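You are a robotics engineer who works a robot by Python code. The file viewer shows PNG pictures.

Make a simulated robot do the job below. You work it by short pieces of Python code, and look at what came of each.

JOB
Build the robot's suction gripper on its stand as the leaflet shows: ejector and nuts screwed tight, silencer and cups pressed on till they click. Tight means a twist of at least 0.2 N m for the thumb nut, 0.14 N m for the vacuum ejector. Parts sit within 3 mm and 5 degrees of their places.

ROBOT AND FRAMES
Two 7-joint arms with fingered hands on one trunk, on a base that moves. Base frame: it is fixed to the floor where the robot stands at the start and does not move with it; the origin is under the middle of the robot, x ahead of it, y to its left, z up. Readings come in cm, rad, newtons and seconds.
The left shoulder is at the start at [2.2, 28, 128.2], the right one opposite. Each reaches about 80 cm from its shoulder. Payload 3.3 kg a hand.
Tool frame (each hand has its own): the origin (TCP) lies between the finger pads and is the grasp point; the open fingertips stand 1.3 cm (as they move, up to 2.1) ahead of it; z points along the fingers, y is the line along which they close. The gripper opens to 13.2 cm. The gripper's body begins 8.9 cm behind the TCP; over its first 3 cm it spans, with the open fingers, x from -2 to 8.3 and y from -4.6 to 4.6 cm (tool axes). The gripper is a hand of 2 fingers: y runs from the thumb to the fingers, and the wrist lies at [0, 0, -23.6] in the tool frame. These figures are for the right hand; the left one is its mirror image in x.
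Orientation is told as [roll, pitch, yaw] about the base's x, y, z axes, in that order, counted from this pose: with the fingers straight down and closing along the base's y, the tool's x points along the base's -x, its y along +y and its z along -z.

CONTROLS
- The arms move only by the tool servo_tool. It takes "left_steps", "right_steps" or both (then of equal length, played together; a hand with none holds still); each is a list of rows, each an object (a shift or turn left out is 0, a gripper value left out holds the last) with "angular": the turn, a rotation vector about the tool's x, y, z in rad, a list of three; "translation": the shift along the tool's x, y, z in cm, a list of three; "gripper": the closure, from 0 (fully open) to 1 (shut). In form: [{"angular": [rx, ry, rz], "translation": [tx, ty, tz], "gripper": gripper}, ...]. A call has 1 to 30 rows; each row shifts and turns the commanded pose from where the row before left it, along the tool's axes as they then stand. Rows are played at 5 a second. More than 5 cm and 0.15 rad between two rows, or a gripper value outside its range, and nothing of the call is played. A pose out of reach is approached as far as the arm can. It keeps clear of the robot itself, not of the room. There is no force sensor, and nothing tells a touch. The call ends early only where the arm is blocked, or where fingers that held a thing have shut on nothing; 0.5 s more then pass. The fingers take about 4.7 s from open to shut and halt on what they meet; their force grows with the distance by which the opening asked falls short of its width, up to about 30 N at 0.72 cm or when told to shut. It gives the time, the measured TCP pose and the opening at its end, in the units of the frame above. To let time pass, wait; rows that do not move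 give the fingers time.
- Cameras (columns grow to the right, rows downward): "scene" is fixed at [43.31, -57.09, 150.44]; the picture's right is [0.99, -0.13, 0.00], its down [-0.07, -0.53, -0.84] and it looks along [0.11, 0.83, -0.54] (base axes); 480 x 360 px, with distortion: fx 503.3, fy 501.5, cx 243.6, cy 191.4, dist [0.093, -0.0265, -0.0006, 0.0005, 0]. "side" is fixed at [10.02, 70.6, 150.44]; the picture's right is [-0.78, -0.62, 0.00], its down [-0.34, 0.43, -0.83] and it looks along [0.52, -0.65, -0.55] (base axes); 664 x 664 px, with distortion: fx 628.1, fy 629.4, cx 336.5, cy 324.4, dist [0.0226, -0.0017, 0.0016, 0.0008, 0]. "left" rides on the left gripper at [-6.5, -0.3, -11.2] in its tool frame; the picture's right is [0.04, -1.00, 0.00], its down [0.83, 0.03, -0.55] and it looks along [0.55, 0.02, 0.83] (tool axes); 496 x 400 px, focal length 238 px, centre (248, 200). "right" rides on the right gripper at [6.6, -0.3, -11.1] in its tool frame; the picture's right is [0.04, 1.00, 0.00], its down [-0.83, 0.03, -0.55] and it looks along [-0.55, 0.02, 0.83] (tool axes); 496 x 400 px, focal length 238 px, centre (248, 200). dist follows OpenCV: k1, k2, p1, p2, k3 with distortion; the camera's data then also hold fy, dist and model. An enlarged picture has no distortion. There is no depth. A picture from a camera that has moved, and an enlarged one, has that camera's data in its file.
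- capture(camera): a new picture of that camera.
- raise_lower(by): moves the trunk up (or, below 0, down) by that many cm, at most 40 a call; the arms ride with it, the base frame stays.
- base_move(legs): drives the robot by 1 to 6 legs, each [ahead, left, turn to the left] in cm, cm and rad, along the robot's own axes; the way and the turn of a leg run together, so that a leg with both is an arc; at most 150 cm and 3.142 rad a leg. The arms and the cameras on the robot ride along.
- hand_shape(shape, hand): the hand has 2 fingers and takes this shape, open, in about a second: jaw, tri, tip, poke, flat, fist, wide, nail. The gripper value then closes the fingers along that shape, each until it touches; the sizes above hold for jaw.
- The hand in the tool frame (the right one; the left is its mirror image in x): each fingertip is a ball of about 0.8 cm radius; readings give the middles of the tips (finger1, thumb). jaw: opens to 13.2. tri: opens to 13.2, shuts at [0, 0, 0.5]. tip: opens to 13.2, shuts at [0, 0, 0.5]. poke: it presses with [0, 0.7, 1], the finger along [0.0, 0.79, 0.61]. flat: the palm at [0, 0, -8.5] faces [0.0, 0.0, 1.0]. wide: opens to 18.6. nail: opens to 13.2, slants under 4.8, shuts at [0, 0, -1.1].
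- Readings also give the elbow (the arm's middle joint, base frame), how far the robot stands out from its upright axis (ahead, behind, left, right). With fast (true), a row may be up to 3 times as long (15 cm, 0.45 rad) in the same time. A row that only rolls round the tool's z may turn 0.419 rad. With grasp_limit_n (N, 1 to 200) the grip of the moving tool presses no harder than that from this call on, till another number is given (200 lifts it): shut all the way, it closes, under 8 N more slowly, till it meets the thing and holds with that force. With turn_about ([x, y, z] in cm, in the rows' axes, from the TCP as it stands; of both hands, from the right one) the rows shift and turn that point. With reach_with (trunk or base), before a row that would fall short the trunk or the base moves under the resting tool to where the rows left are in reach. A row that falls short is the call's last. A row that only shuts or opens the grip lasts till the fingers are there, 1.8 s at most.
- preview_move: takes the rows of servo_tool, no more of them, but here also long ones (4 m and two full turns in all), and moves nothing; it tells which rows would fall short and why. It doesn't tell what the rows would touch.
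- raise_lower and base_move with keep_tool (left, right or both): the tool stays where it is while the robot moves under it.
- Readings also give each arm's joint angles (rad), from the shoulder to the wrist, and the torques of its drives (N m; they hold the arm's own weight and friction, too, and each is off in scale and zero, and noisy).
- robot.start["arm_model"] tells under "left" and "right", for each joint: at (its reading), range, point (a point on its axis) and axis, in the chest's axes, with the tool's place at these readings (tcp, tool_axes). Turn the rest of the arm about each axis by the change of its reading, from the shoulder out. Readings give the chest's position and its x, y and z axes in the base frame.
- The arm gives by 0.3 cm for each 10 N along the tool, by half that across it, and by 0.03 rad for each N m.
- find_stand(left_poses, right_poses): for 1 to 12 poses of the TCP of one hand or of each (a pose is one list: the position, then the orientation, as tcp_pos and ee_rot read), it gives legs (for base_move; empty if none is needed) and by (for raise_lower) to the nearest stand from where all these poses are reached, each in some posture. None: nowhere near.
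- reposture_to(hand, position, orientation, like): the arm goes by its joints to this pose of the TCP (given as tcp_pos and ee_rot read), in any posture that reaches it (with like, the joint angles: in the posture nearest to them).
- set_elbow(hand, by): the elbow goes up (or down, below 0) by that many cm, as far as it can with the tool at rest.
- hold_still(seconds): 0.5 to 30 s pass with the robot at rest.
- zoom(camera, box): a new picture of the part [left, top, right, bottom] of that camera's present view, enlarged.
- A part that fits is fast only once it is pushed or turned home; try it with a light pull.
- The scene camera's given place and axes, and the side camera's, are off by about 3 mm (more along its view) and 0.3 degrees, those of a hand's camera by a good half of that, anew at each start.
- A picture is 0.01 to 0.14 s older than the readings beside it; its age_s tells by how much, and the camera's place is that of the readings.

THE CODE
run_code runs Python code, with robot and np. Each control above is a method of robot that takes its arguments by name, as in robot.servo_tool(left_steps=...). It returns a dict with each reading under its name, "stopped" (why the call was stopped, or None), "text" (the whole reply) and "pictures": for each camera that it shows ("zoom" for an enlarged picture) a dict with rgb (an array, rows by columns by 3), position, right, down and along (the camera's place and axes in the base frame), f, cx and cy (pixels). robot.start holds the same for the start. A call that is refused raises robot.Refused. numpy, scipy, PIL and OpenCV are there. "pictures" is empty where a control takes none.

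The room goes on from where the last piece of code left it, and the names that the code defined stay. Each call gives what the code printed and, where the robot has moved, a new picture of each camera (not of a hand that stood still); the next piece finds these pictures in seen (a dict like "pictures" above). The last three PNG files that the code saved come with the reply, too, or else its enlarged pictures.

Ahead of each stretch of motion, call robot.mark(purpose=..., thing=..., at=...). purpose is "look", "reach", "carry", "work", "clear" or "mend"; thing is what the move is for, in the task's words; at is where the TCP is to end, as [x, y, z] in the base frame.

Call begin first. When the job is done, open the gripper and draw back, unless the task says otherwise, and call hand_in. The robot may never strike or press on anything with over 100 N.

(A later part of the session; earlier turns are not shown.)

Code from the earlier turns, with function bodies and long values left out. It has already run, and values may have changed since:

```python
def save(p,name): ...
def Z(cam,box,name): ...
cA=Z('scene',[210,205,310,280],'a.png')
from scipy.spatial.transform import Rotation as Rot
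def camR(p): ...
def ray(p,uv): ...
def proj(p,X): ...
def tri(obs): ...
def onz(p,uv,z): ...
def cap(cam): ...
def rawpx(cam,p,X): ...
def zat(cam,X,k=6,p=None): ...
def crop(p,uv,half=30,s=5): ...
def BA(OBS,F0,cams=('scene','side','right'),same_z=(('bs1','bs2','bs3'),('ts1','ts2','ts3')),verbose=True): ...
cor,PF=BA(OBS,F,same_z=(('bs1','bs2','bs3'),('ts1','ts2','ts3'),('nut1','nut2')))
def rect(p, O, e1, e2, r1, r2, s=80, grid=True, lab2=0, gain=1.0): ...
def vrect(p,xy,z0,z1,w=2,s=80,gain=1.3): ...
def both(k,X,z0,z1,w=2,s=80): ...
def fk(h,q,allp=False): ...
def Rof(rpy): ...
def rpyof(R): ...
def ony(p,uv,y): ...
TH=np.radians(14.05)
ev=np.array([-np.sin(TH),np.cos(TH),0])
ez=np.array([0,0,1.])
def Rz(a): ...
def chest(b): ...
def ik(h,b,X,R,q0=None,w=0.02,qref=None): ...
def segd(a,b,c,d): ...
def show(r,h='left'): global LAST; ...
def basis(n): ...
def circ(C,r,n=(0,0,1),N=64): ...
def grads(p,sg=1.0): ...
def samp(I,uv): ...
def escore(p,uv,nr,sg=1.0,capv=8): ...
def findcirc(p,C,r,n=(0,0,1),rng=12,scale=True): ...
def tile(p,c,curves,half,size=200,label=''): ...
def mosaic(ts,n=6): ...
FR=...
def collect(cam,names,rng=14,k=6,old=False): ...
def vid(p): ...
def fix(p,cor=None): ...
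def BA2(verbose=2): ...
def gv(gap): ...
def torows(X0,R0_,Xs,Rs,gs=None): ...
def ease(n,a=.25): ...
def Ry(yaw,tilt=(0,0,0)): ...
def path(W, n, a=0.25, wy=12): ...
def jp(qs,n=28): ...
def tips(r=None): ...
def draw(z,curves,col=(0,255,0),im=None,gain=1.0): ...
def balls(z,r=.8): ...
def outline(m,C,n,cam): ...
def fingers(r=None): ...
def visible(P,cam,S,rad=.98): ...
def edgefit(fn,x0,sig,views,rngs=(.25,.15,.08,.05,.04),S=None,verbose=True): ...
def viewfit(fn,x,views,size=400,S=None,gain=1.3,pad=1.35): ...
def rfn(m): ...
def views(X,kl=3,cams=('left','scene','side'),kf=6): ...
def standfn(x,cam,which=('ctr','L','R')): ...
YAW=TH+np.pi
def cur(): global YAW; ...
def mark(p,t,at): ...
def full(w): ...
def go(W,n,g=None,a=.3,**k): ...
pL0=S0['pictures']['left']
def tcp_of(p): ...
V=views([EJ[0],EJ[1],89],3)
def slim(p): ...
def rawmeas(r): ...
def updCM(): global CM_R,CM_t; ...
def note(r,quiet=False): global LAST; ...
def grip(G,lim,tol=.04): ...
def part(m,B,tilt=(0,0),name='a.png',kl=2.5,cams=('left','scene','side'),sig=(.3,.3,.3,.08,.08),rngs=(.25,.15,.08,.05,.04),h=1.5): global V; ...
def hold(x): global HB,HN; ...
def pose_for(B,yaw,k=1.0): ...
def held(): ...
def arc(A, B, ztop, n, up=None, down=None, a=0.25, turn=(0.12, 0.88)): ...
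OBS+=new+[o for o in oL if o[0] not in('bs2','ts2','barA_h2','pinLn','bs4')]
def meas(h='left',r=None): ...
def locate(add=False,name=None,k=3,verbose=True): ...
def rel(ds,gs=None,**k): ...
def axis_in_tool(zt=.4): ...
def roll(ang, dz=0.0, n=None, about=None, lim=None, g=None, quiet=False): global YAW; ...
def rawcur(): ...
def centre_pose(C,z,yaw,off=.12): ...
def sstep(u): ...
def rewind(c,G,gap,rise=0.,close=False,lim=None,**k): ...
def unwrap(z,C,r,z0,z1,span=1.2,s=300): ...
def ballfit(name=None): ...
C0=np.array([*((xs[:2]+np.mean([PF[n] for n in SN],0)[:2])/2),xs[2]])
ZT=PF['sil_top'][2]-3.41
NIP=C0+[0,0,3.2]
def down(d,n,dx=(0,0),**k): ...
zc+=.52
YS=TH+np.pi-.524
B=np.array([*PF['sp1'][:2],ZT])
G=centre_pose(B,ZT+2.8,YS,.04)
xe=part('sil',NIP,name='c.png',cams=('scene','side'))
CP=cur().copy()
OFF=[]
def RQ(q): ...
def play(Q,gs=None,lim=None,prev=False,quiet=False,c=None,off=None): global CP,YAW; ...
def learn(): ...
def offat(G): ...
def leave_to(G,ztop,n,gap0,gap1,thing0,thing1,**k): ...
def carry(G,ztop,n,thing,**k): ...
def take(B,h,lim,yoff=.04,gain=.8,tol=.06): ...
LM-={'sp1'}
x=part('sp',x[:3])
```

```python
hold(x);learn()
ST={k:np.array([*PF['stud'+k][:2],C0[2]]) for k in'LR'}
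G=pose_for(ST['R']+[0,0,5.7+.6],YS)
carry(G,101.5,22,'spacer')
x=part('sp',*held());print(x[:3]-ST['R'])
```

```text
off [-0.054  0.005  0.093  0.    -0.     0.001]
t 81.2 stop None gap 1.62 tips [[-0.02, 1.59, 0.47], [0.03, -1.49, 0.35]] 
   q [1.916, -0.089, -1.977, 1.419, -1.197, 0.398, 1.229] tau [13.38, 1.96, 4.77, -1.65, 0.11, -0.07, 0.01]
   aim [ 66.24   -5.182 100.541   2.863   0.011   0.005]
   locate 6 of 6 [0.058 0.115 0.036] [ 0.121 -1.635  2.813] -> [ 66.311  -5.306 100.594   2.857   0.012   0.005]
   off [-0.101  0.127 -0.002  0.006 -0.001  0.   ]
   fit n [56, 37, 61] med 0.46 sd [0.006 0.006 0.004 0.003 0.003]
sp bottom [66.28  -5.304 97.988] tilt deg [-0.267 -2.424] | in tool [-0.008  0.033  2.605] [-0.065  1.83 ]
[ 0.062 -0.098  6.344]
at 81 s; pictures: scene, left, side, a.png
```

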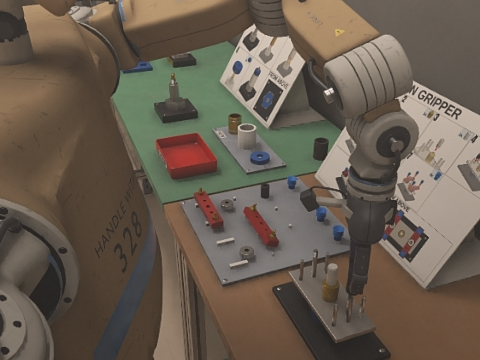

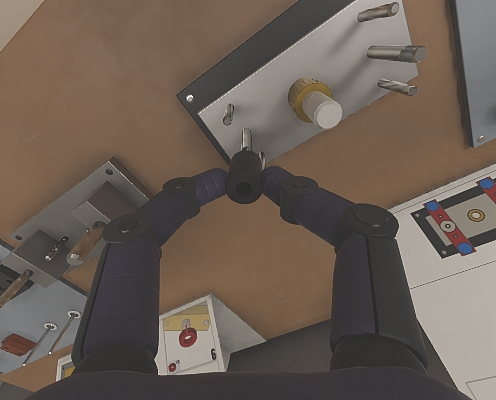

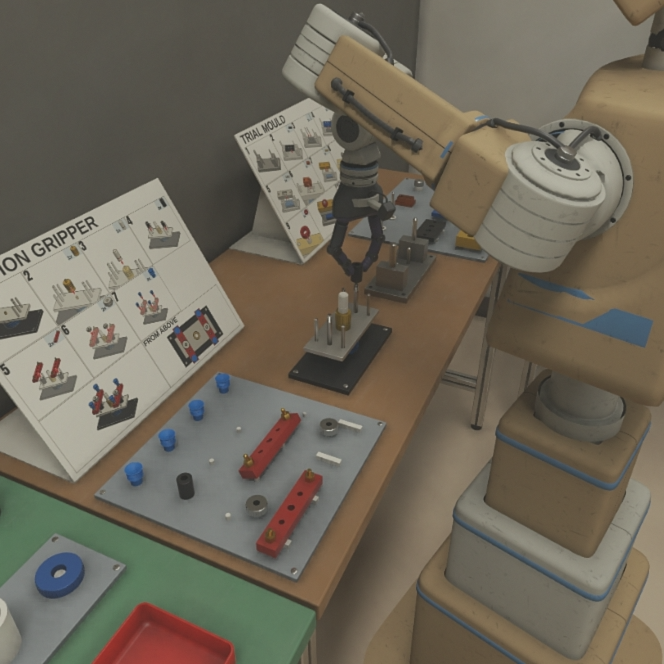

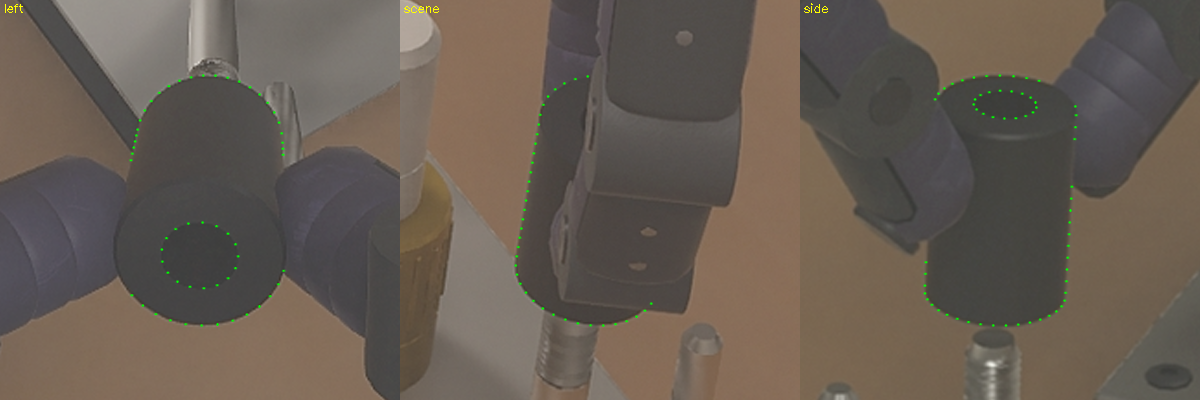

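```python
def align(m,B,n=3,gain=.8,yaw=None,**k):
    global x
    hold(x);c=cur();G=pose_for(B,c[3] if yaw is None else yaw)
    G[:2]-=(1-gain)*(np.array(B)-x[:3])[:2]
    go([G],n,quiet=True);locate();x=part(m,*held(),**k);print('  d',x[:3]-B)
align('sp',ST['R']+[0,0,5.7+.12])
```

```text
locate 6 of 6 [0.056 0.122 0.105] [-1.752  0.471  2.262] -> [66.273 -5.205 99.995  2.857 -0.028  0.007]
   fit n [57, 37, 62] med 0.47 sd [0.005 0.005 0.005 0.003 0.003]
sp bottom [66.236 -5.308 97.401] tilt deg [-0.228 -0.09 ] | in tool [-0.009  0.036  2.596] [-0.142  1.778]
  d [ 0.018 -0.101 -0.063]
at 82 s; pictures: scene, left, side, a.png
```

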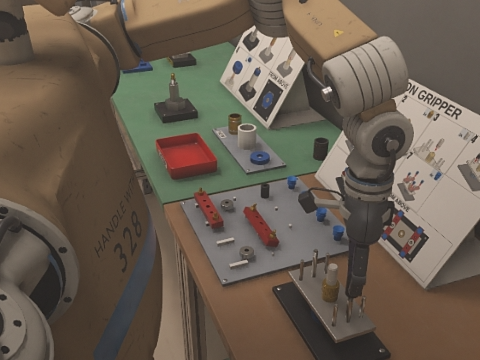

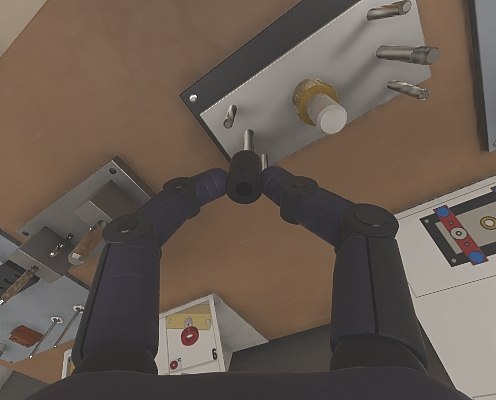

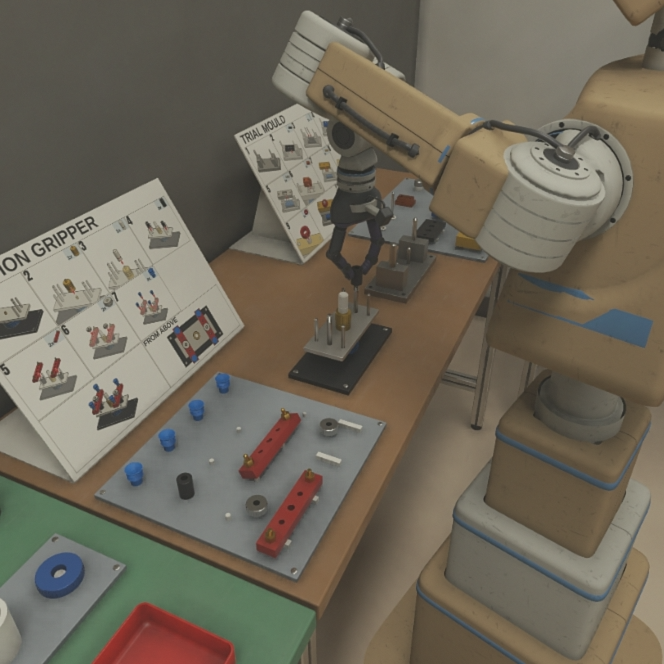

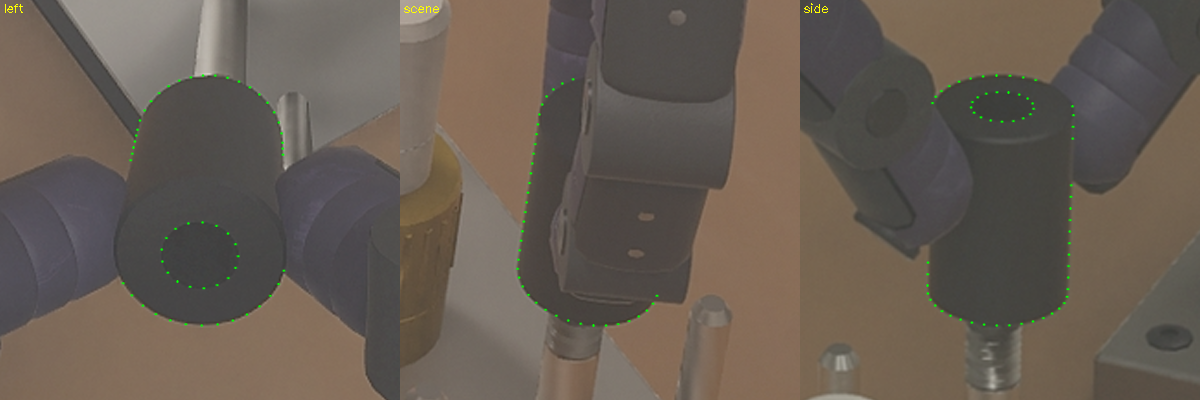

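```python
def start_on(m,B,depth,gain=.8,**k):
    global x
    hold(x);d=gain*(np.array(B)-x[:3])[:2];z0=x[2]
    rel([[*d,-.03],[*d,-depth*.25],[*d,-depth*.6],[*d,-depth]]);locate();x=part(m,*held(),**k);print('  d',x[:3]-B,'lag',x[2]-(z0-depth));return x[2]-(z0-depth)
lag=start_on('sp',ST['R'],.8)
if lag<.15 and np.abs(x[3:]).max()<.05:
    hold(x);down(x[2]-C0[2]-.03,9);locate();x=part('sp',*held(),name='b.png');print(x[:3]-ST['R'])
```

```text
t 83.4 stop None gap 1.61 tips [[-0.02, 1.59, 0.47], [0.03, -1.49, 0.35]] 
   q [1.878, -0.038, -1.972, 1.463, -1.159, 0.347, 1.232] tau [13.62, 2.04, 4.9, -0.8, 0.17, -0.09, 0.05]
   aim [66.259 -5.123 99.195  2.857 -0.028  0.007]
   locate 6 of 6 [-0.015  0.067  0.001] [-0.338 -1.74   0.673] -> [66.179 -5.092 99.223  2.858 -0.029  0.009]
   fit n [57, 37, 62] med 0.45 sd [0.004 0.005 0.004 0.002 0.003]
sp bottom [66.147 -5.199 96.624] tilt deg [-0.264  0.062] | in tool [0.001 0.032 2.601] [-0.315  1.762]
  d [-0.071  0.007  4.98 ] lag 0.02259914648819006
t 85.5 stop None gap 1.61 tips [[-0.02, 1.59, 0.47], [0.03, -1.49, 0.35]] 
   q [1.765, -0.059, -2.028, 1.408, -1.105, 0.264, 1.208] tau [13.88, 0.91, 4.81, -0.67, 0.13, -0.07, 0.01]
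   aim [66.179 -5.092 94.273  2.858 -0.029  0.009]
   locate 5 of 5 [ 0.007  0.159 -0.034] [-0.25   0.503  0.186] -> [66.236 -5.089 94.297  2.859 -0.029  0.01 ]
   fit n [51, 36, 46] med 0.45 sd [0.005 0.007 0.005 0.003 0.004]
sp bottom [66.234 -5.188 91.67 ] tilt deg [-0.479 -0.297] | in tool [0.029 0.016 2.629] [-0.465  2.171]
[0.016 0.018 0.026]
at 86 s; pictures: scene, left, side, a.png, b.png
```

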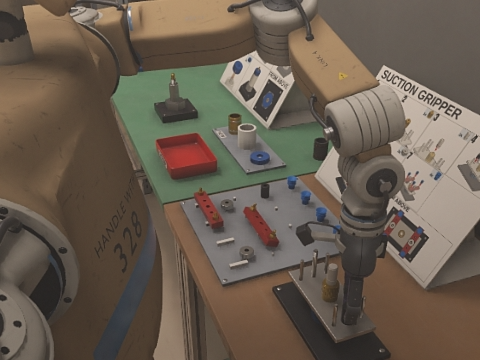

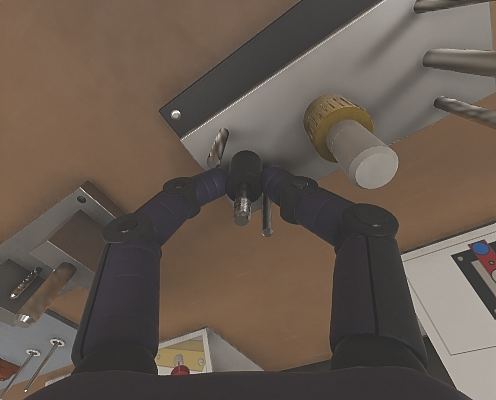

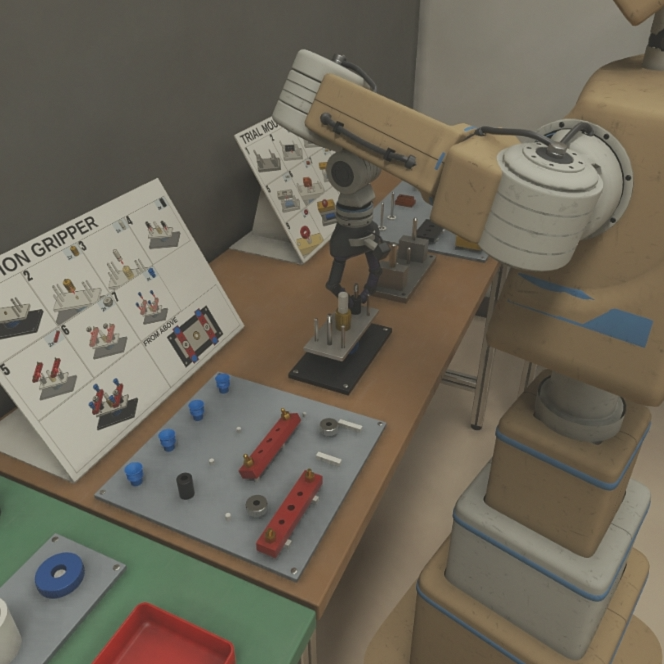

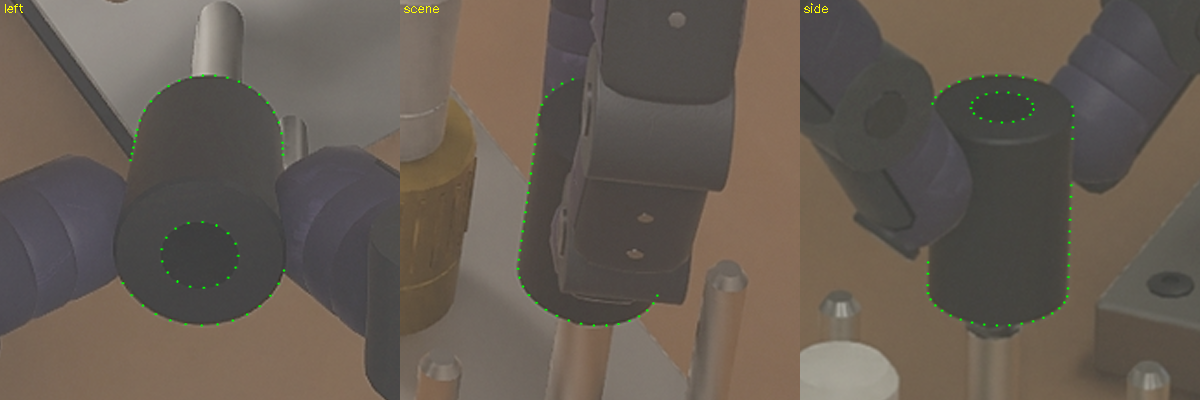

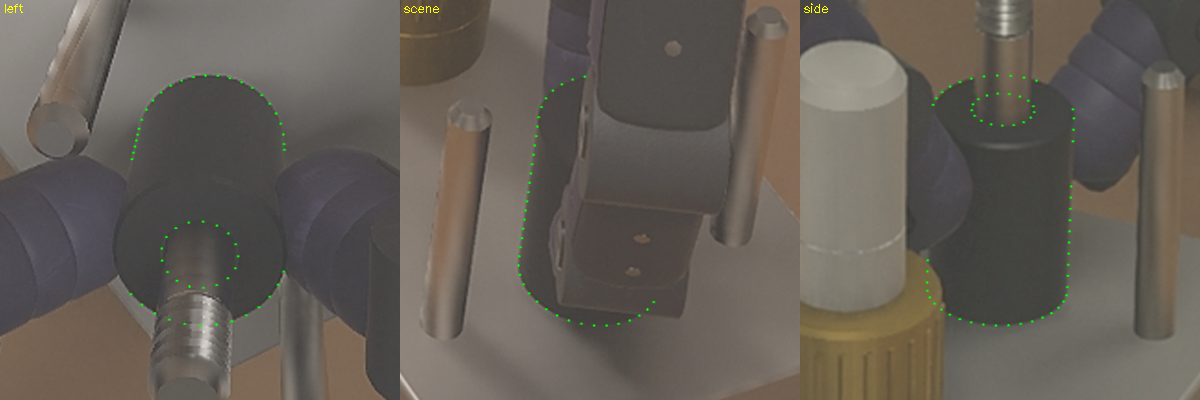

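```python
learn()
B=np.array([*PF['sp2'][:2],ZT]);G=centre_pose(B,ZT+2.8,YS,.04)
leave_to(G,101,24,3.0,3.2,'spacer','spacer',turn=(.3,.8))
x=part('sp',B)
xe=part('sp',ST['R'],name='c.png',cams=('scene','side'));print(xe[:3]-ST['R'])
```

```text
off [-0.077  0.179  0.018  0.004 -0.002  0.   ]
   locate 5 of 6 [0.02  0.146 0.007] [-0.303  0.58   0.058] -> [66.258 -5.095 94.261  2.859 -0.029  0.009]
t 92.4 stop None gap 3.13 tips [[0.03, 2.4, 0.61], [0.05, -2.41, 0.55]] 
   q [1.777, 1.159, -2.189, 1.662, -1.124, 0.04, 0.213] tau [10.06, -1.46, 5.21, 0.29, -0.03, -0.1, 0.07]
   aim [60.946 38.185 89.637  2.863  0.     0.   ]
   locate 8 of 8 [0.115 0.018 0.163] [ 1.406 -1.045  0.177] -> [60.795 38.048 89.699  2.866 -0.004  0.   ]
   off [ 0.122  0.14  -0.013 -0.003  0.004  0.001]
   fit n [80, 31, 82] med 0.4 sd [0.006 0.005 0.006 0.002 0.002]
sp bottom [60.926 38.148 86.831] tilt deg [ 0.013 -0.013] | in tool [ 0.096 -0.143  2.868] [0.069 0.222]
   fit n [77, 70] med 0.49 sd [0.005 0.008 0.004 0.003 0.004]
sp bottom [66.228 -5.188 91.636] tilt deg [-0.066 -0.268] | in tool [17.006 40.128 -1.772] [0.062 0.489]
[ 0.01   0.019 -0.008]
at 92 s; pictures: scene, left, side, a.png, c.png
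```

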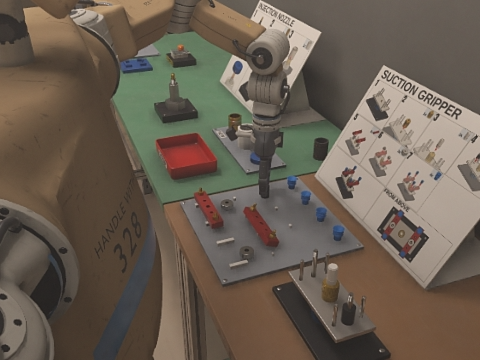

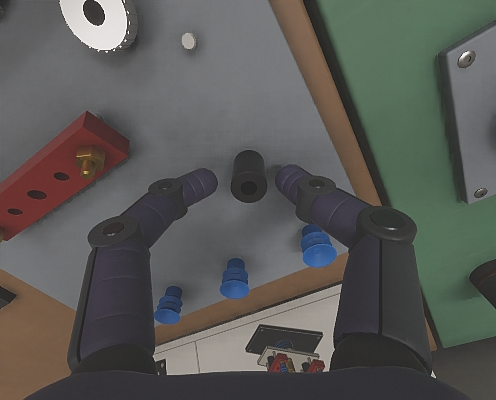

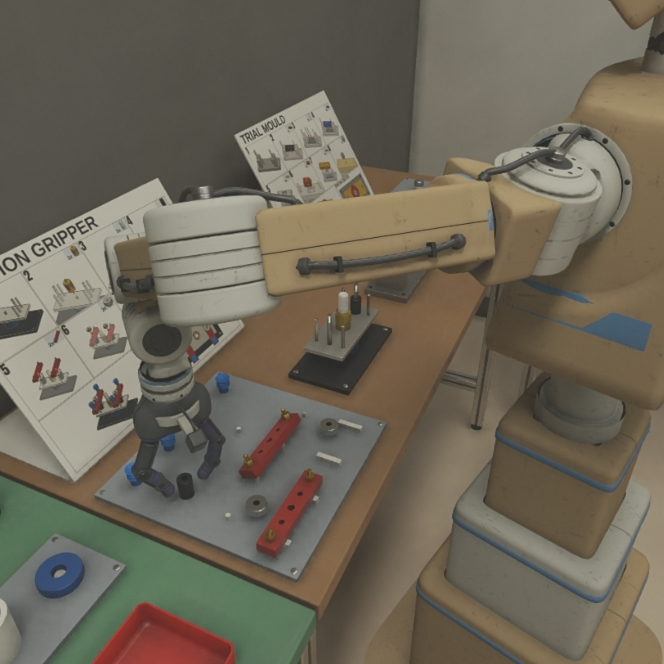

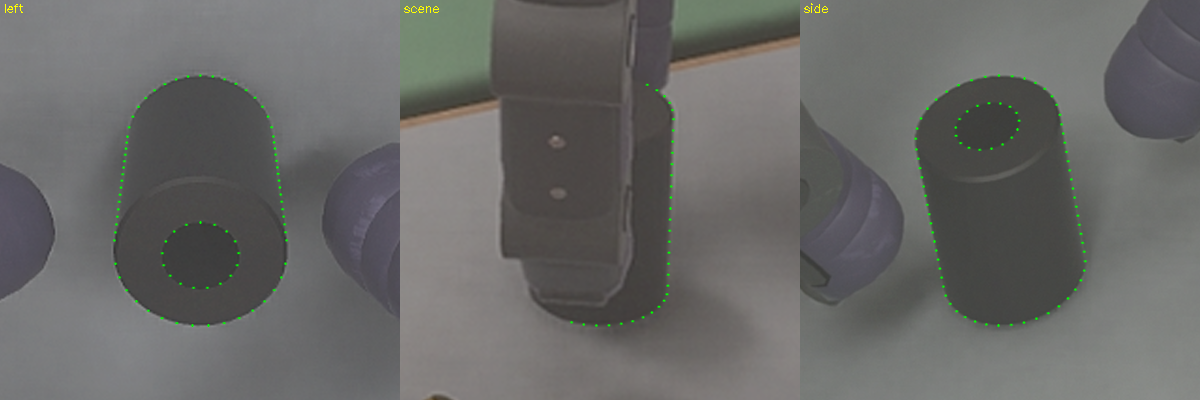

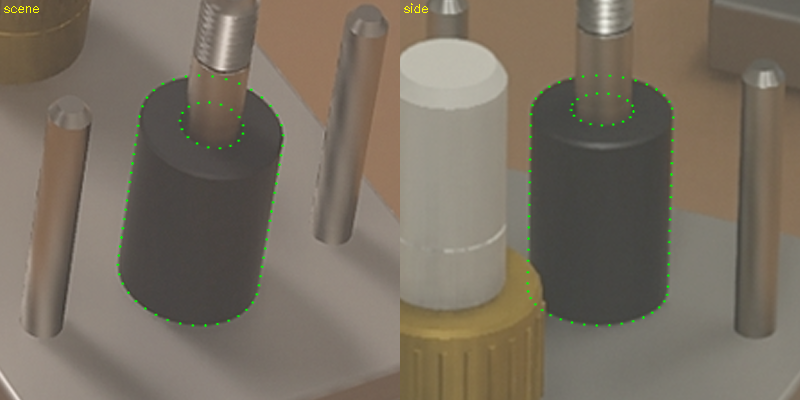

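```python
LM-={'sp2'}
take(x[:3],2.8,14)
x=part('sp',x[:3],name='b.png');hold(x)
assert 1.3<LAST['left_finger_gap']<2.1 and np.abs(x[3:]).max()<.06
G=pose_for(ST['L']+[0,0,5.7+.5],YS,.5)
carry(G,101.2,21,'spacer')
x=part('sp',*held());print(x[:3]-ST['L'])
```

```text
take: off in tool [ 0.098 -0.173  0.068]
t 93.9 stop None gap 1.62 tips [[0.0, 1.47, 0.59], [0.01, -1.63, 0.36]] 
   q [1.773, 1.155, -2.189, 1.651, -1.122, 0.044, 0.206] tau [9.69, -1.92, 5.13, 0.12, 0.04, -0.08, 0.03]
   aim [60.908 38.159 89.644  2.866 -0.004  0.   ]
   locate 6 of 6 [ 0.005 -0.074  0.111] [-0.33  -2.4    2.316] -> [60.918 38.147 89.695  2.866 -0.004  0.001]
   fit n [55, 39, 52] med 0.46 sd [0.007 0.007 0.007 0.003 0.003]
sp bottom [60.94  38.203 86.935] tilt deg [-0.027 -0.261] | in tool [ 0.007 -0.07   2.76 ] [0.034 0.482]
t 99.0 stop None gap 1.55 tips [[0.0, 1.47, 0.59], [0.01, -1.63, 0.36]] 
   q [1.955, 0.297, -1.972, 1.866, -1.192, 0.258, 1.271] tau [12.97, 0.92, 5.12, -0.58, 0.08, -0.11, 0.04]
   aim [ 63.58    5.22  100.604   2.863  -0.004   0.001]
   locate 5 of 5 [-0.043  0.118 -0.031] [ 0.269 -0.58   1.214] -> [ 63.594   5.096 100.677   2.865  -0.004  -0.   ]
   off [-0.095  0.268 -0.062  0.002 -0.002  0.001]
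   fit n [55, 38, 61] med 0.4 sd [0.004 0.005 0.004 0.002 0.003]
sp bottom [63.619  5.131 97.91 ] tilt deg [0.057 0.006] | in tool [ 0.011 -0.051  2.767] [0.113 0.181]
[ 0.016 -0.142  6.266]
at 99 s; pictures: scene, left, side, b.png, a.png
```

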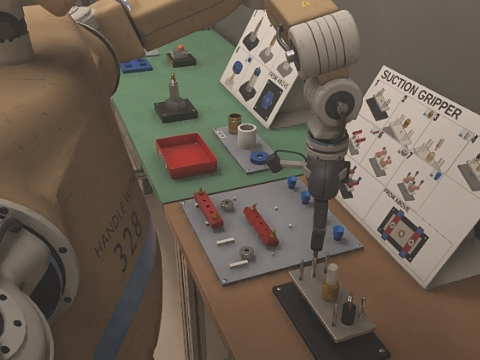

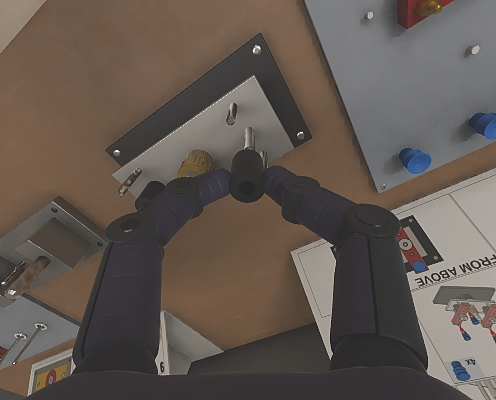

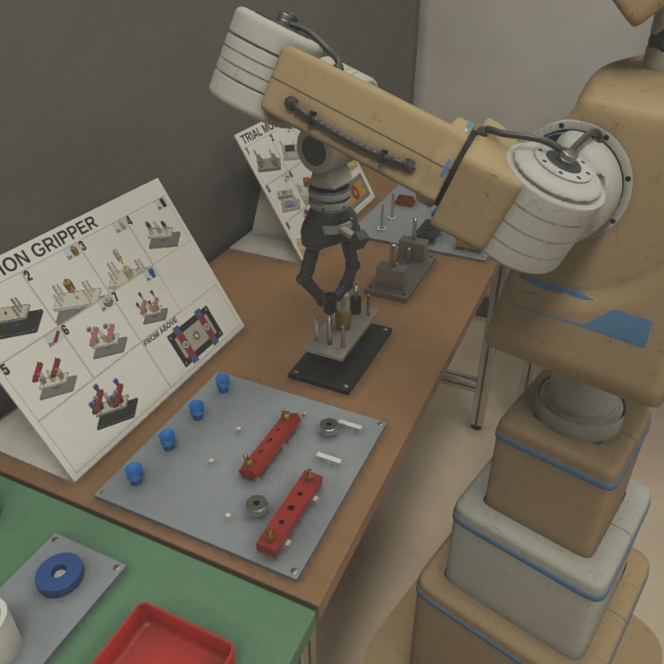

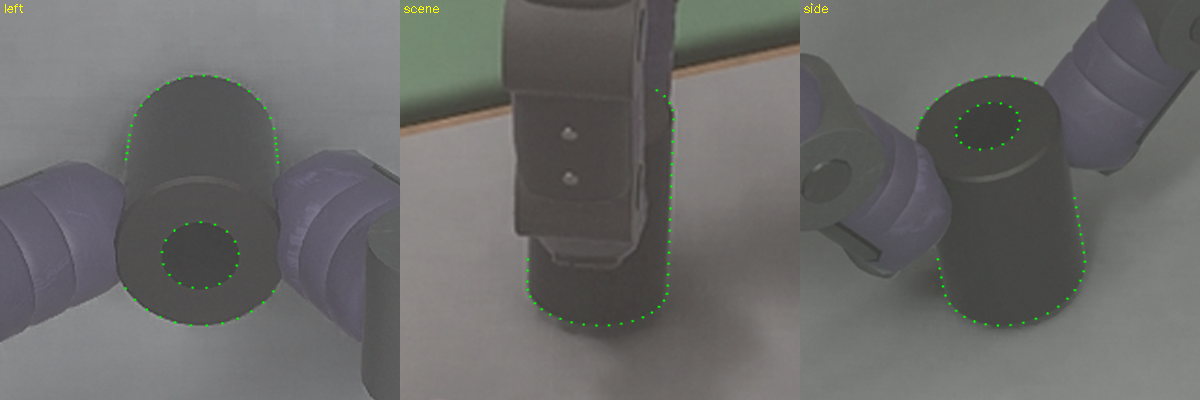

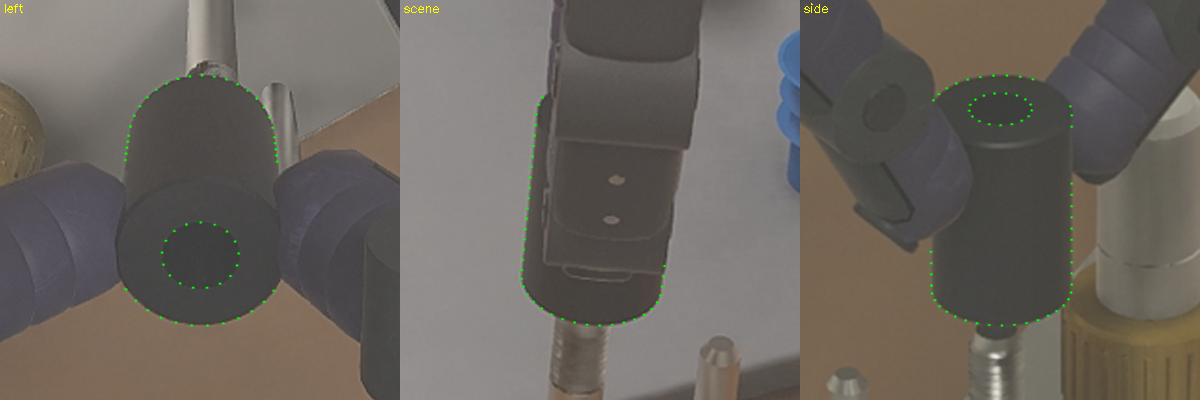

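```python
lag=start_on('sp',ST['L'],1.0,.7)
if lag<.15 and np.abs(x[3:]).max()<.05:
    hold(x);down(x[2]-C0[2]-.03,9);locate();x=part('sp',*held(),name='b.png');print(x[:3]-ST['L'])
```

```text
t 100.1 stop None gap 1.55 tips [[0.0, 1.47, 0.59], [0.01, -1.63, 0.36]] 
   q [1.93, 0.298, -1.981, 1.866, -1.182, 0.232, 1.269] tau [12.89, 0.41, 5.13, -0.44, 0.12, -0.11, 0.07]
   aim [63.584  5.195 99.677  2.865 -0.004 -0.   ]
   locate 5 of 6 [ 0.138  0.202 -0.022] [ 1.16  -0.908  0.284] -> [63.503  5.284 99.763  2.866 -0.003  0.002]
   fit n [56, 38, 60] med 0.43 sd [0.005 0.005 0.004 0.002 0.003]
sp bottom [63.542  5.322 96.979] tilt deg [-0.241 -0.059] | in tool [ 0.029 -0.055  2.784] [-0.262  0.309]
  d [-0.062  0.048  5.335] lag 0.06920091190170297
t 102.1 stop None gap 1.58 tips [[0.0, 1.47, 0.59], [0.01, -1.63, 0.36]] 
   q [1.815, 0.272, -2.058, 1.82, -1.107, 0.117, 1.246] tau [11.09, 0.5, 3.77, 0.82, -0.22, 0.4, 0.05]
   aim [63.503  5.284 94.458  2.866 -0.003  0.002]
   locate 8 of 8 [-0.046  0.108 -0.012] [ 1.873 -1.545  1.437] -> [63.492  5.303 94.4    2.866 -0.002  0.   ]
   fit n [50, 38, 49] med 0.49 sd [0.005 0.006 0.005 0.003 0.003]
sp bottom [63.562  5.322 91.636] tilt deg [-0.349 -0.222] | in tool [ 0.061 -0.042  2.764] [-0.264  0.417]
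[-0.041  0.049 -0.008]
at 102 s; pictures: scene, left, side, a.png, b.png
```

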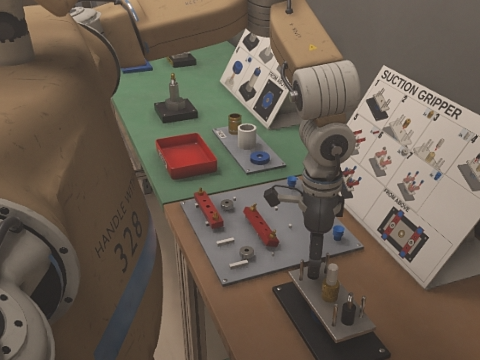

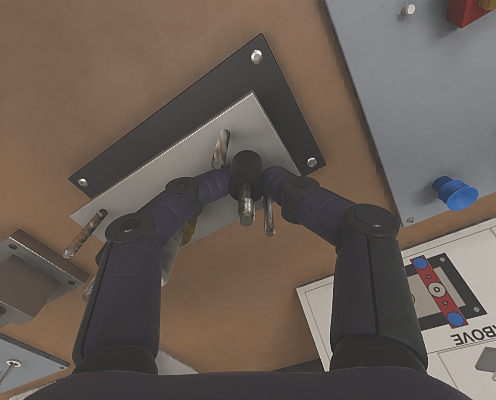

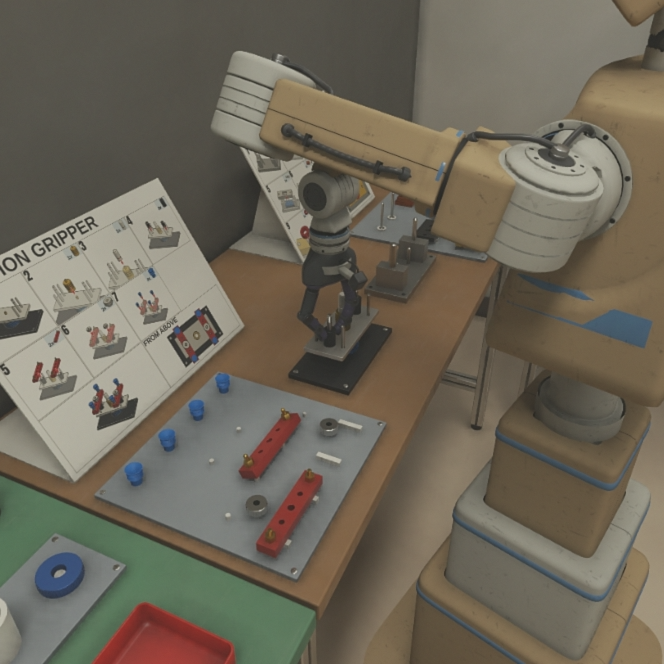

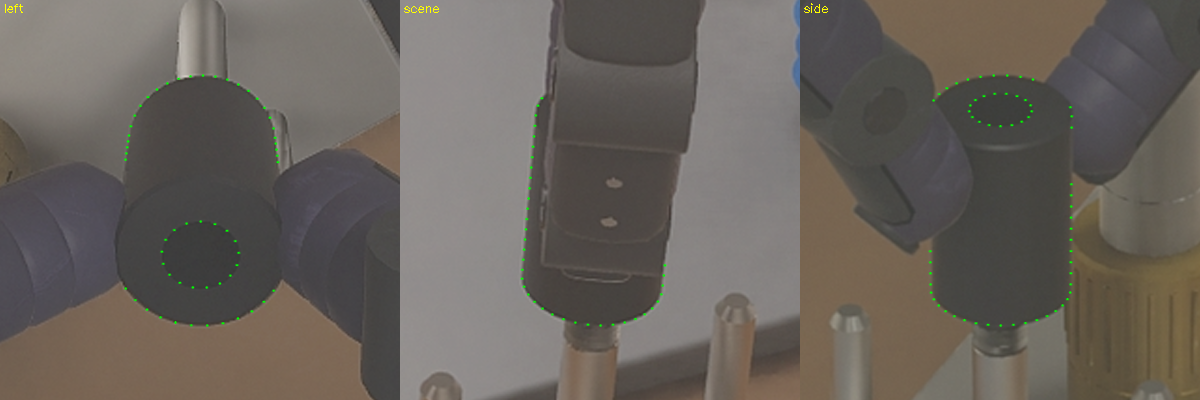

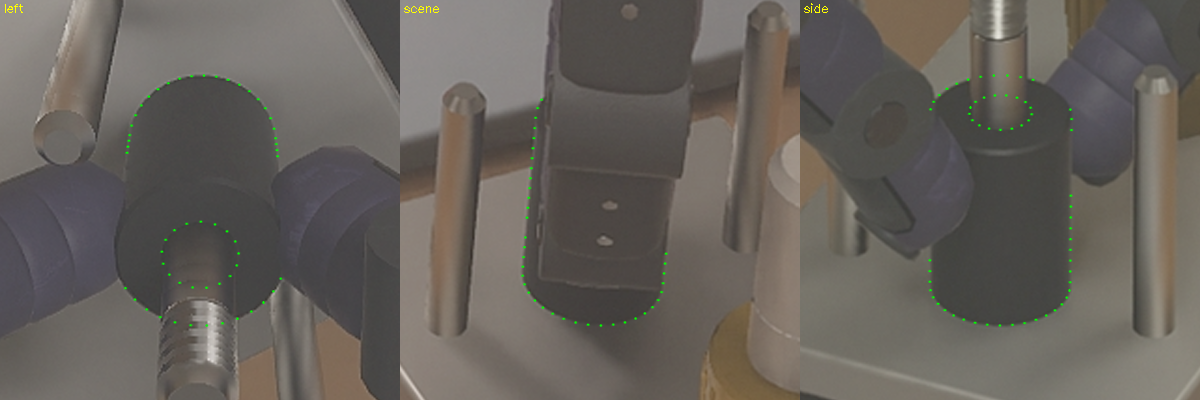

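```python
BD=np.array([12.6,2.56,1.4,5.1])
def barR(x): return Rot.from_rotvec([x[4],x[5],0]).as_matrix()@Rz(x[3])
def barfn(x,cam):
    L,W,H,bb=x[6:10] if len(x)>6 else BD;R=barR(x);C=x[:3];P=[];T=[];c=R.T@(BARCAM[tuple(np.round(cam,3))] if tuple(np.round(cam,3)) in BARCAM else cam-C)
    c=BARCAM.setdefault(('v',)+tuple(np.round(cam,3)),c)
    def line(a,b,n):
        a=np.array(a,float);b=np.array(b,float)
        for u in (np.arange(n)+.5)/n: P.append(C+R@(a+(b-a)*u));T.append(R@(b-a)/np.linalg.norm(b-a))
    for s in(1,-1):
        line([-L/2,s*W/2,0],[L/2,s*W/2,0],30);line([s*L/2,-W/2,0],[s*L/2,W/2,0],10)
        if s*c[1]>4: line([-L/2,s*W/2,-H],[L/2,s*W/2,-H],24)
        if s*c[0]>9: line([s*L/2,-W/2,-H],[s*L/2,W/2,-H],10)
    for a,r in((0,.46),(2.4,.36),(-2.4,.36)):
        for t in np.linspace(0,2*np.pi,20,endpoint=False): P.append(C+R@[a+r*np.cos(t),r*np.sin(t),0]);T.append(R@[-np.sin(t),np.cos(t),0])
    for s in(1,-1):
        for t in np.linspace(0,2*np.pi,12,endpoint=False): P.append(C+R@[s*bb+.21*np.cos(t),.21*np.sin(t),1.7]);T.append(R@[-np.sin(t),np.cos(t),0])
    return np.array(P),np.array(T)
BARCAM={}
xA=[*PF['barA_c'],TH+np.pi/2,0,0,*BD];VA=[zat('side',PF['barA_c'],5.5),zat('scene',PF['barA_c'],6)]
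xA=edgefit(barfn,xA,[.2,.2,.2,.03,.03,.03,.2,.1,.1,.1],VA);print(xA,np.degrees(xA[3:6]));save(viewfit(barfn,xA,VA,600,pad=1.1),'a.png')
BARCAM={}
xB=[*PF['barB_c'],TH+np.pi/2,*(ev*np.radians(23.5))[:2],*xA[6:]];VB=[zat('side',PF['barB_c'],6),zat('scene',PF['barB_c'],6)]
for z in VB: z['S']=fingers()
xB=edgefit(barfn,xB,[.2,.2,.2,.03,.03,.03,.2,.1,.1,.1],VB+[cA]);print(xB,np.degrees(xB[3:6]),np.degrees(np.linalg.norm(xB[4:6])));save(viewfit(barfn,xB,VB,600,pad=1.1),'b.png')
```

```text
fit n [187, 196] med 0.38 sd [0.002 0.003 0.003 0.001 0.001 0.002 0.01  0.004 0.007 0.008]
[47.483 32.622 89.018  1.815 -0.002  0.005 12.597  2.604  1.366  5.098] [104.013  -0.11    0.296]
   fit n [192, 191, 168] med 0.46 sd [0.002 0.003 0.003 0.001 0.001 0.003 0.011 0.013 0.005 0.009]
[58.06  25.495 88.625  1.81  -0.101  0.415 12.599  2.661  1.358  5.097] [103.733  -5.81   23.8  ] 24.498735831874416
at 102 s; pictures: a.png, b.png
```

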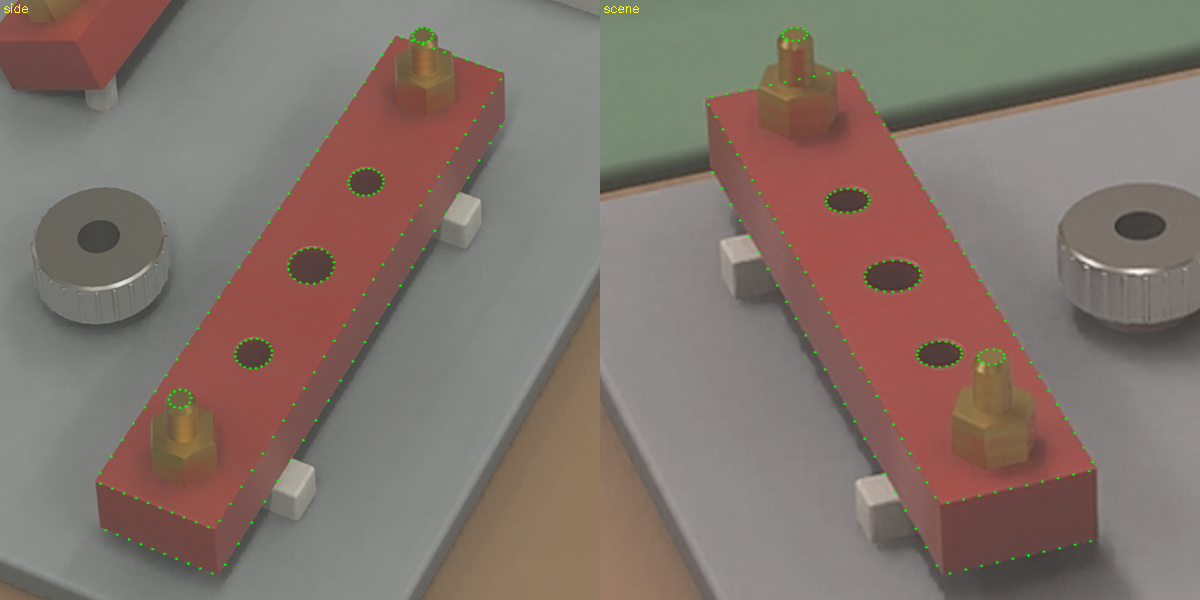

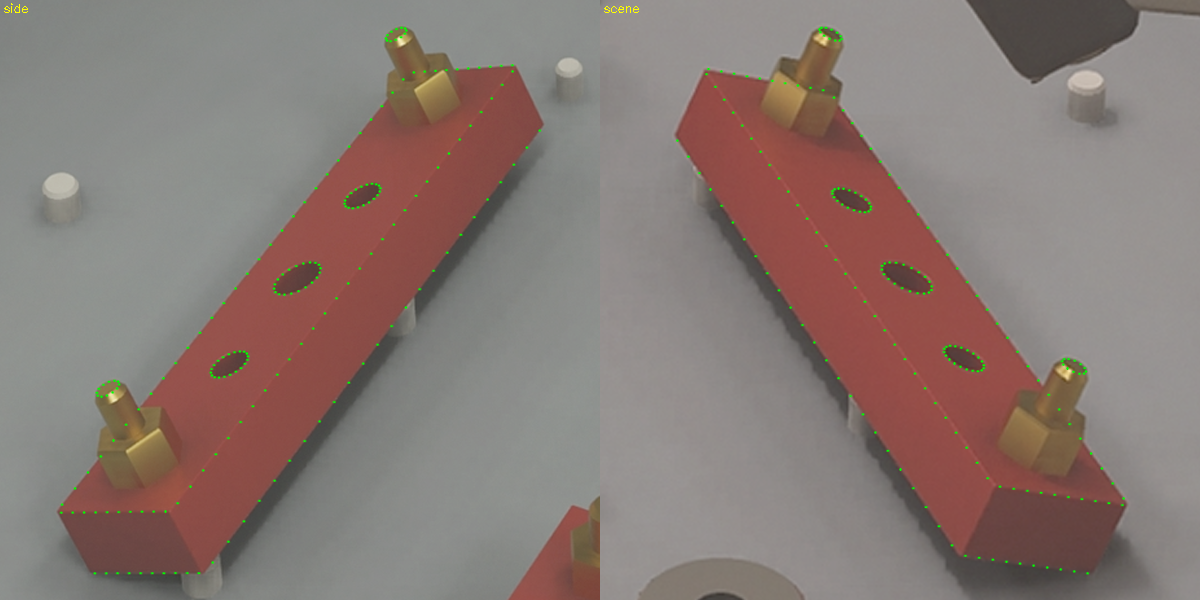

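```python
BD=np.array([12.6,2.6,1.38,5.1])
p=dict(pL0,cam='left');X,R=tcp_of(p);q=fix(p)
save(np.vstack([rect(q,X-.85*R[:,0],R[:,1],-R[:,2],(-9,9),(-2,6),60,gain=1.6),rect(q,X,R[:,1],-R[:,2],(-9,9),(-2,4),60,gain=1.6)]),'a.png')
BARCAM={}
xB=edgefit(barfn,xB[:6],[.2,.2,.2,.03,.03,.03],VB+[cA,OBS[[i for i,o in enumerate(OBS) if o[0]=='barB_c' and o[1]['cam']=='left'][0]][1]]);print(xB,np.degrees(np.linalg.norm(xB[4:6])))
xA=xA[:6]
def bargrasp(xb,yaw,h=0.):
    Rb=barR(xb);return np.array([*(xb[:3]+Rb@[0,0,-.15+h]),yaw,xb[4],xb[5]])
GB=bargrasp(xB,xB[3]+np.pi/2);HBv=bargrasp(xB,xB[3]+np.pi/2,1.6);print(GB,HBv)
Q=arc(cur(),bargrasp(xB,xB[3]+np.pi/2,4.),100.5,24,turn=(.3,.9));play(np.vstack([Q,HBv,GB]),prev=True)
```

```text
fit n [192, 195, 166, 180] med 0.47 sd [0.001 0.002 0.002 0.    0.001 0.001]
[58.062 25.497 88.629  1.81  -0.099  0.406] 23.948735882769583
[58.003 25.483 88.492  3.381 -0.099  0.406] [58.634 25.637 89.954  3.381 -0.099  0.406]
every row is in reach
left fingertips at the last pose, as now bent (base frame): [[58.2, 24.1, 87.9], [57.5, 27.0, 88.0]]
at 102 s; pictures: scene, side, a.png
```

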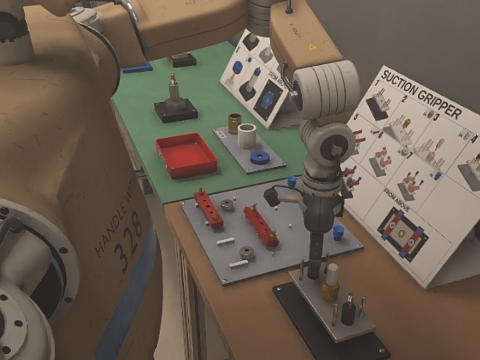

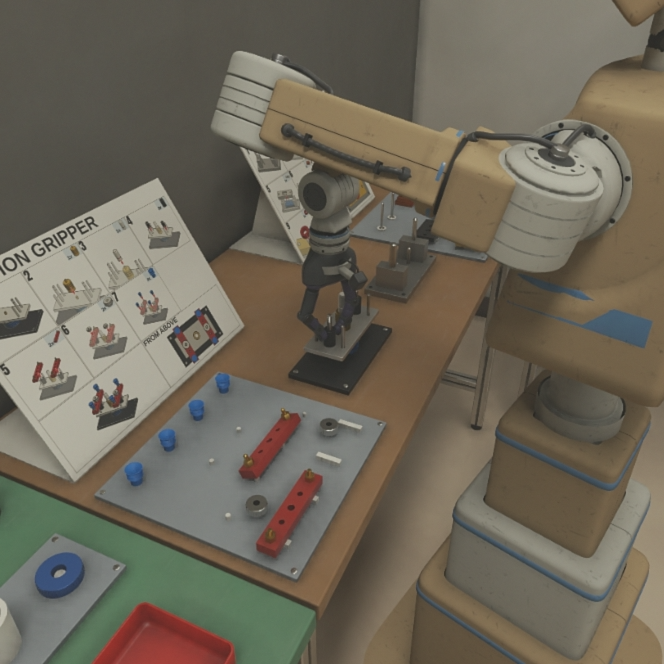

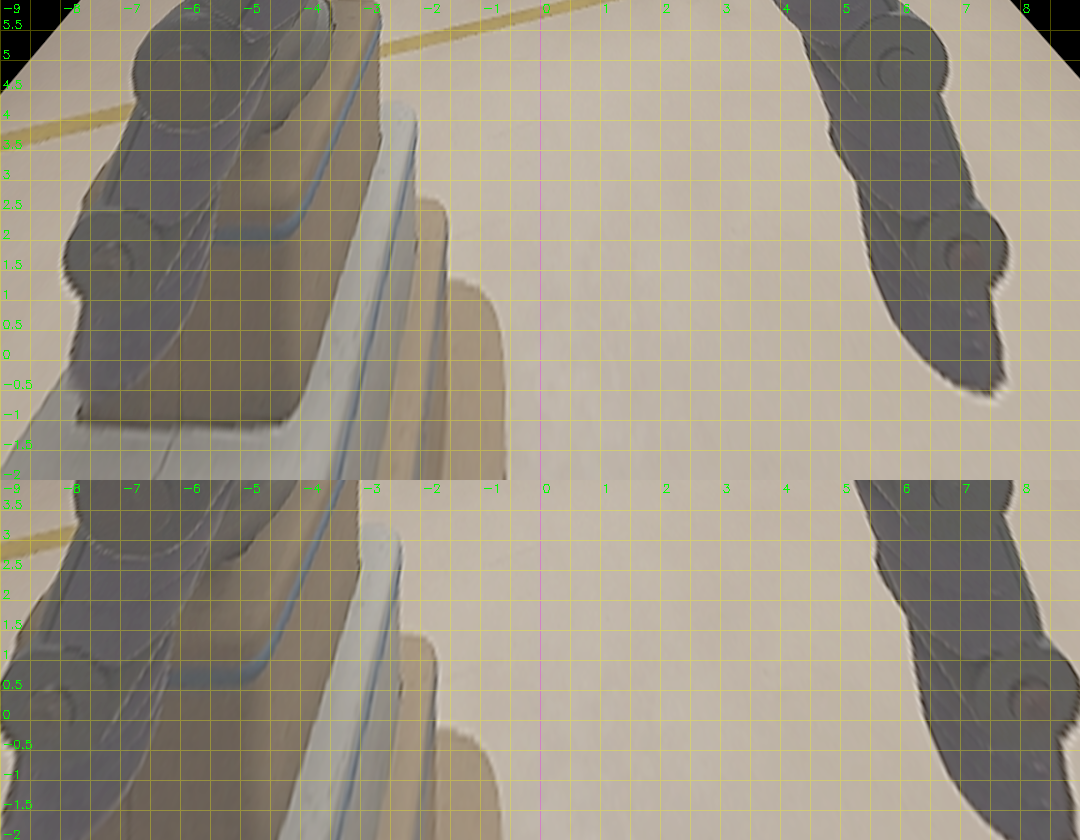

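```python
def bargrasp(xb,yaw,h=0.):
    Rb=barR(xb);q=np.array([0,0,0,yaw,xb[4],xb[5]]);q[:3]=xb[:3]+Rb@[0,0,-.1+h]+RQ(q)@[0,.03,0];return q
def curve(A,B,dA,dB,ztop,n,turn=(.15,.85),a=.2):
    # leave A along dA, arrive at B against dB, on a rounded path at height ztop
    A=full(A);B=full(B);a1=A[:3]+dA*(ztop[0]-A[2])/dA[2];b1=B[:3]+dB*(ztop[1]-B[2])/dB[2];d=(b1-a1)/np.linalg.norm(b1-a1);r=min(4,np.linalg.norm(b1-a1)/2)
    def bez(p0,p1,p2): t=np.linspace(0,1,15)[:,None];return (1-t)**2*p0+2*t*(1-t)*p1+t*t*p2
    P=np.vstack([A[:3],bez(a1-dA*min(3,np.linalg.norm(a1-A[:3])),a1,a1+d*r),bez(b1-d*r,b1,b1-dB*min(3,np.linalg.norm(b1-B[:3]))),B[:3]])
    s=np.r_[0,np.cumsum(np.linalg.norm(np.diff(P,axis=0),axis=1)+1e-9)];u=ease(n,a);X=np.stack([np.interp(u*s[-1],s,P[:,i]) for i in range(3)],1)
    w=np.clip(((np.arange(n)+1)/n-turn[0])/(turn[1]-turn[0]),0,1);w=np.interp(w,np.linspace(0,1,101),np.r_[0,ease(100,.2)])
    return np.hstack([X,A[3:]+(B-A)[3:]*w[:,None]])
def bar(xb,name='a.png',rngs=(.3,.2,.1,.06,.04),cams=('left','scene','side')):
    global BARCAM,V
    BARCAM={};V=views(xb[:3],1.5,cams,5);xb=edgefit(barfn,xb[:6],[.3,.3,.3,.06,.06,.06],V,rngs)
    X,R=meas();Rb=barR(xb);print('bar',xb[:3],np.degrees(xb[3:]),'| in tool',R.T@(xb[:3]-X),'long axis',np.degrees(R.T@Rb[:,0])[[0,2]],'normal',np.degrees(R.T@Rb[:,2])[:2])
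    if name: save(viewfit(barfn,xb,V,520,pad=1.2),name)
    return xb
yB=xB[3]+np.pi/2;HBv=bargrasp(xB,yB,1.7);nB=barR(xB)[:,2]
c=cur();mark('clear','spacer',c);play([c],[gv(3.0)],quiet=True);locate(False)
Q=curve(cur(),HBv,ez,nB,(102,97),30,turn=(.3,.85));print(Q[:,:3].T)
k0=int(np.argmax(Q[:,2]>98.3));print(k0)
mark('reach','red bar',bargrasp(xB,yB))
play(Q,[gv(3.0) if i<k0 else 0. for i in range(30)],off=offat(HBv));locate(name='b.png');learn()
xb=bar(xB)
```

```text
locate 7 of 7 [ 0.02   0.095 -0.048] [ 0.777 -2.879  0.27 ] -> [63.393  5.358 94.186  2.866 -0.002  0.001]
[[ 63.393  63.393  63.393  63.393  63.393  63.393  63.383  63.316  63.204  63.089  62.976  62.863  62.75   62.637  62.524  62.411  62.298  62.186  62.073
   61.955  61.764  61.437  60.95   60.39   59.874  59.451  59.123  58.888  58.747  58.7  ]
 [  5.358   5.358   5.358   5.358   5.358   5.358   5.471   6.299   7.677   9.086  10.472  11.857  13.242  14.627  16.012  17.397  18.782  20.167  21.552
   22.934  24.252  25.367  26.001  26.035  25.909  25.805  25.725  25.668  25.633  25.622]
 [ 94.305  94.662  95.257  96.091  97.162  98.471  99.889 101.    101.29  101.108 100.782 100.452 100.122  99.792  99.462  99.133  98.803  98.473  98.143
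   97.801  97.294  96.478  95.313  94.007  92.81   91.831  91.07   90.526  90.2    90.091]]
5
t 109.5 stop None gap 13.18 tips [[0.02, 7.36, 0.48], [-0.01, -7.43, 0.47]] 
   q [1.703, 0.677, -2.272, 1.447, -1.203, 0.518, 0.944] tau [13.11, -0.2, 4.31, -0.16, -0.31, 0.12, 0.07]
   aim [58.7   25.622 90.091  3.381 -0.099  0.406]
   locate 6 of 6 [ 0.036 -0.068 -0.022] [-0.513 -0.722  0.22 ] -> [58.701 25.612 90.054  3.379 -0.101  0.406]
   off [-0.004  0.057  0.067  0.002  0.002  0.001]
   fit n [188, 183, 184] med 0.49 sd [0.002 0.002 0.003 0.001 0.001 0.002]
bar [58.065 25.499 88.63 ] [103.743  -5.742  23.526] | in tool [-0.011 -0.043  1.563] long axis [-0.167 -0.097] normal [0.244 0.096]
at 110 s; pictures: scene, left, side, b.png, a.png
```

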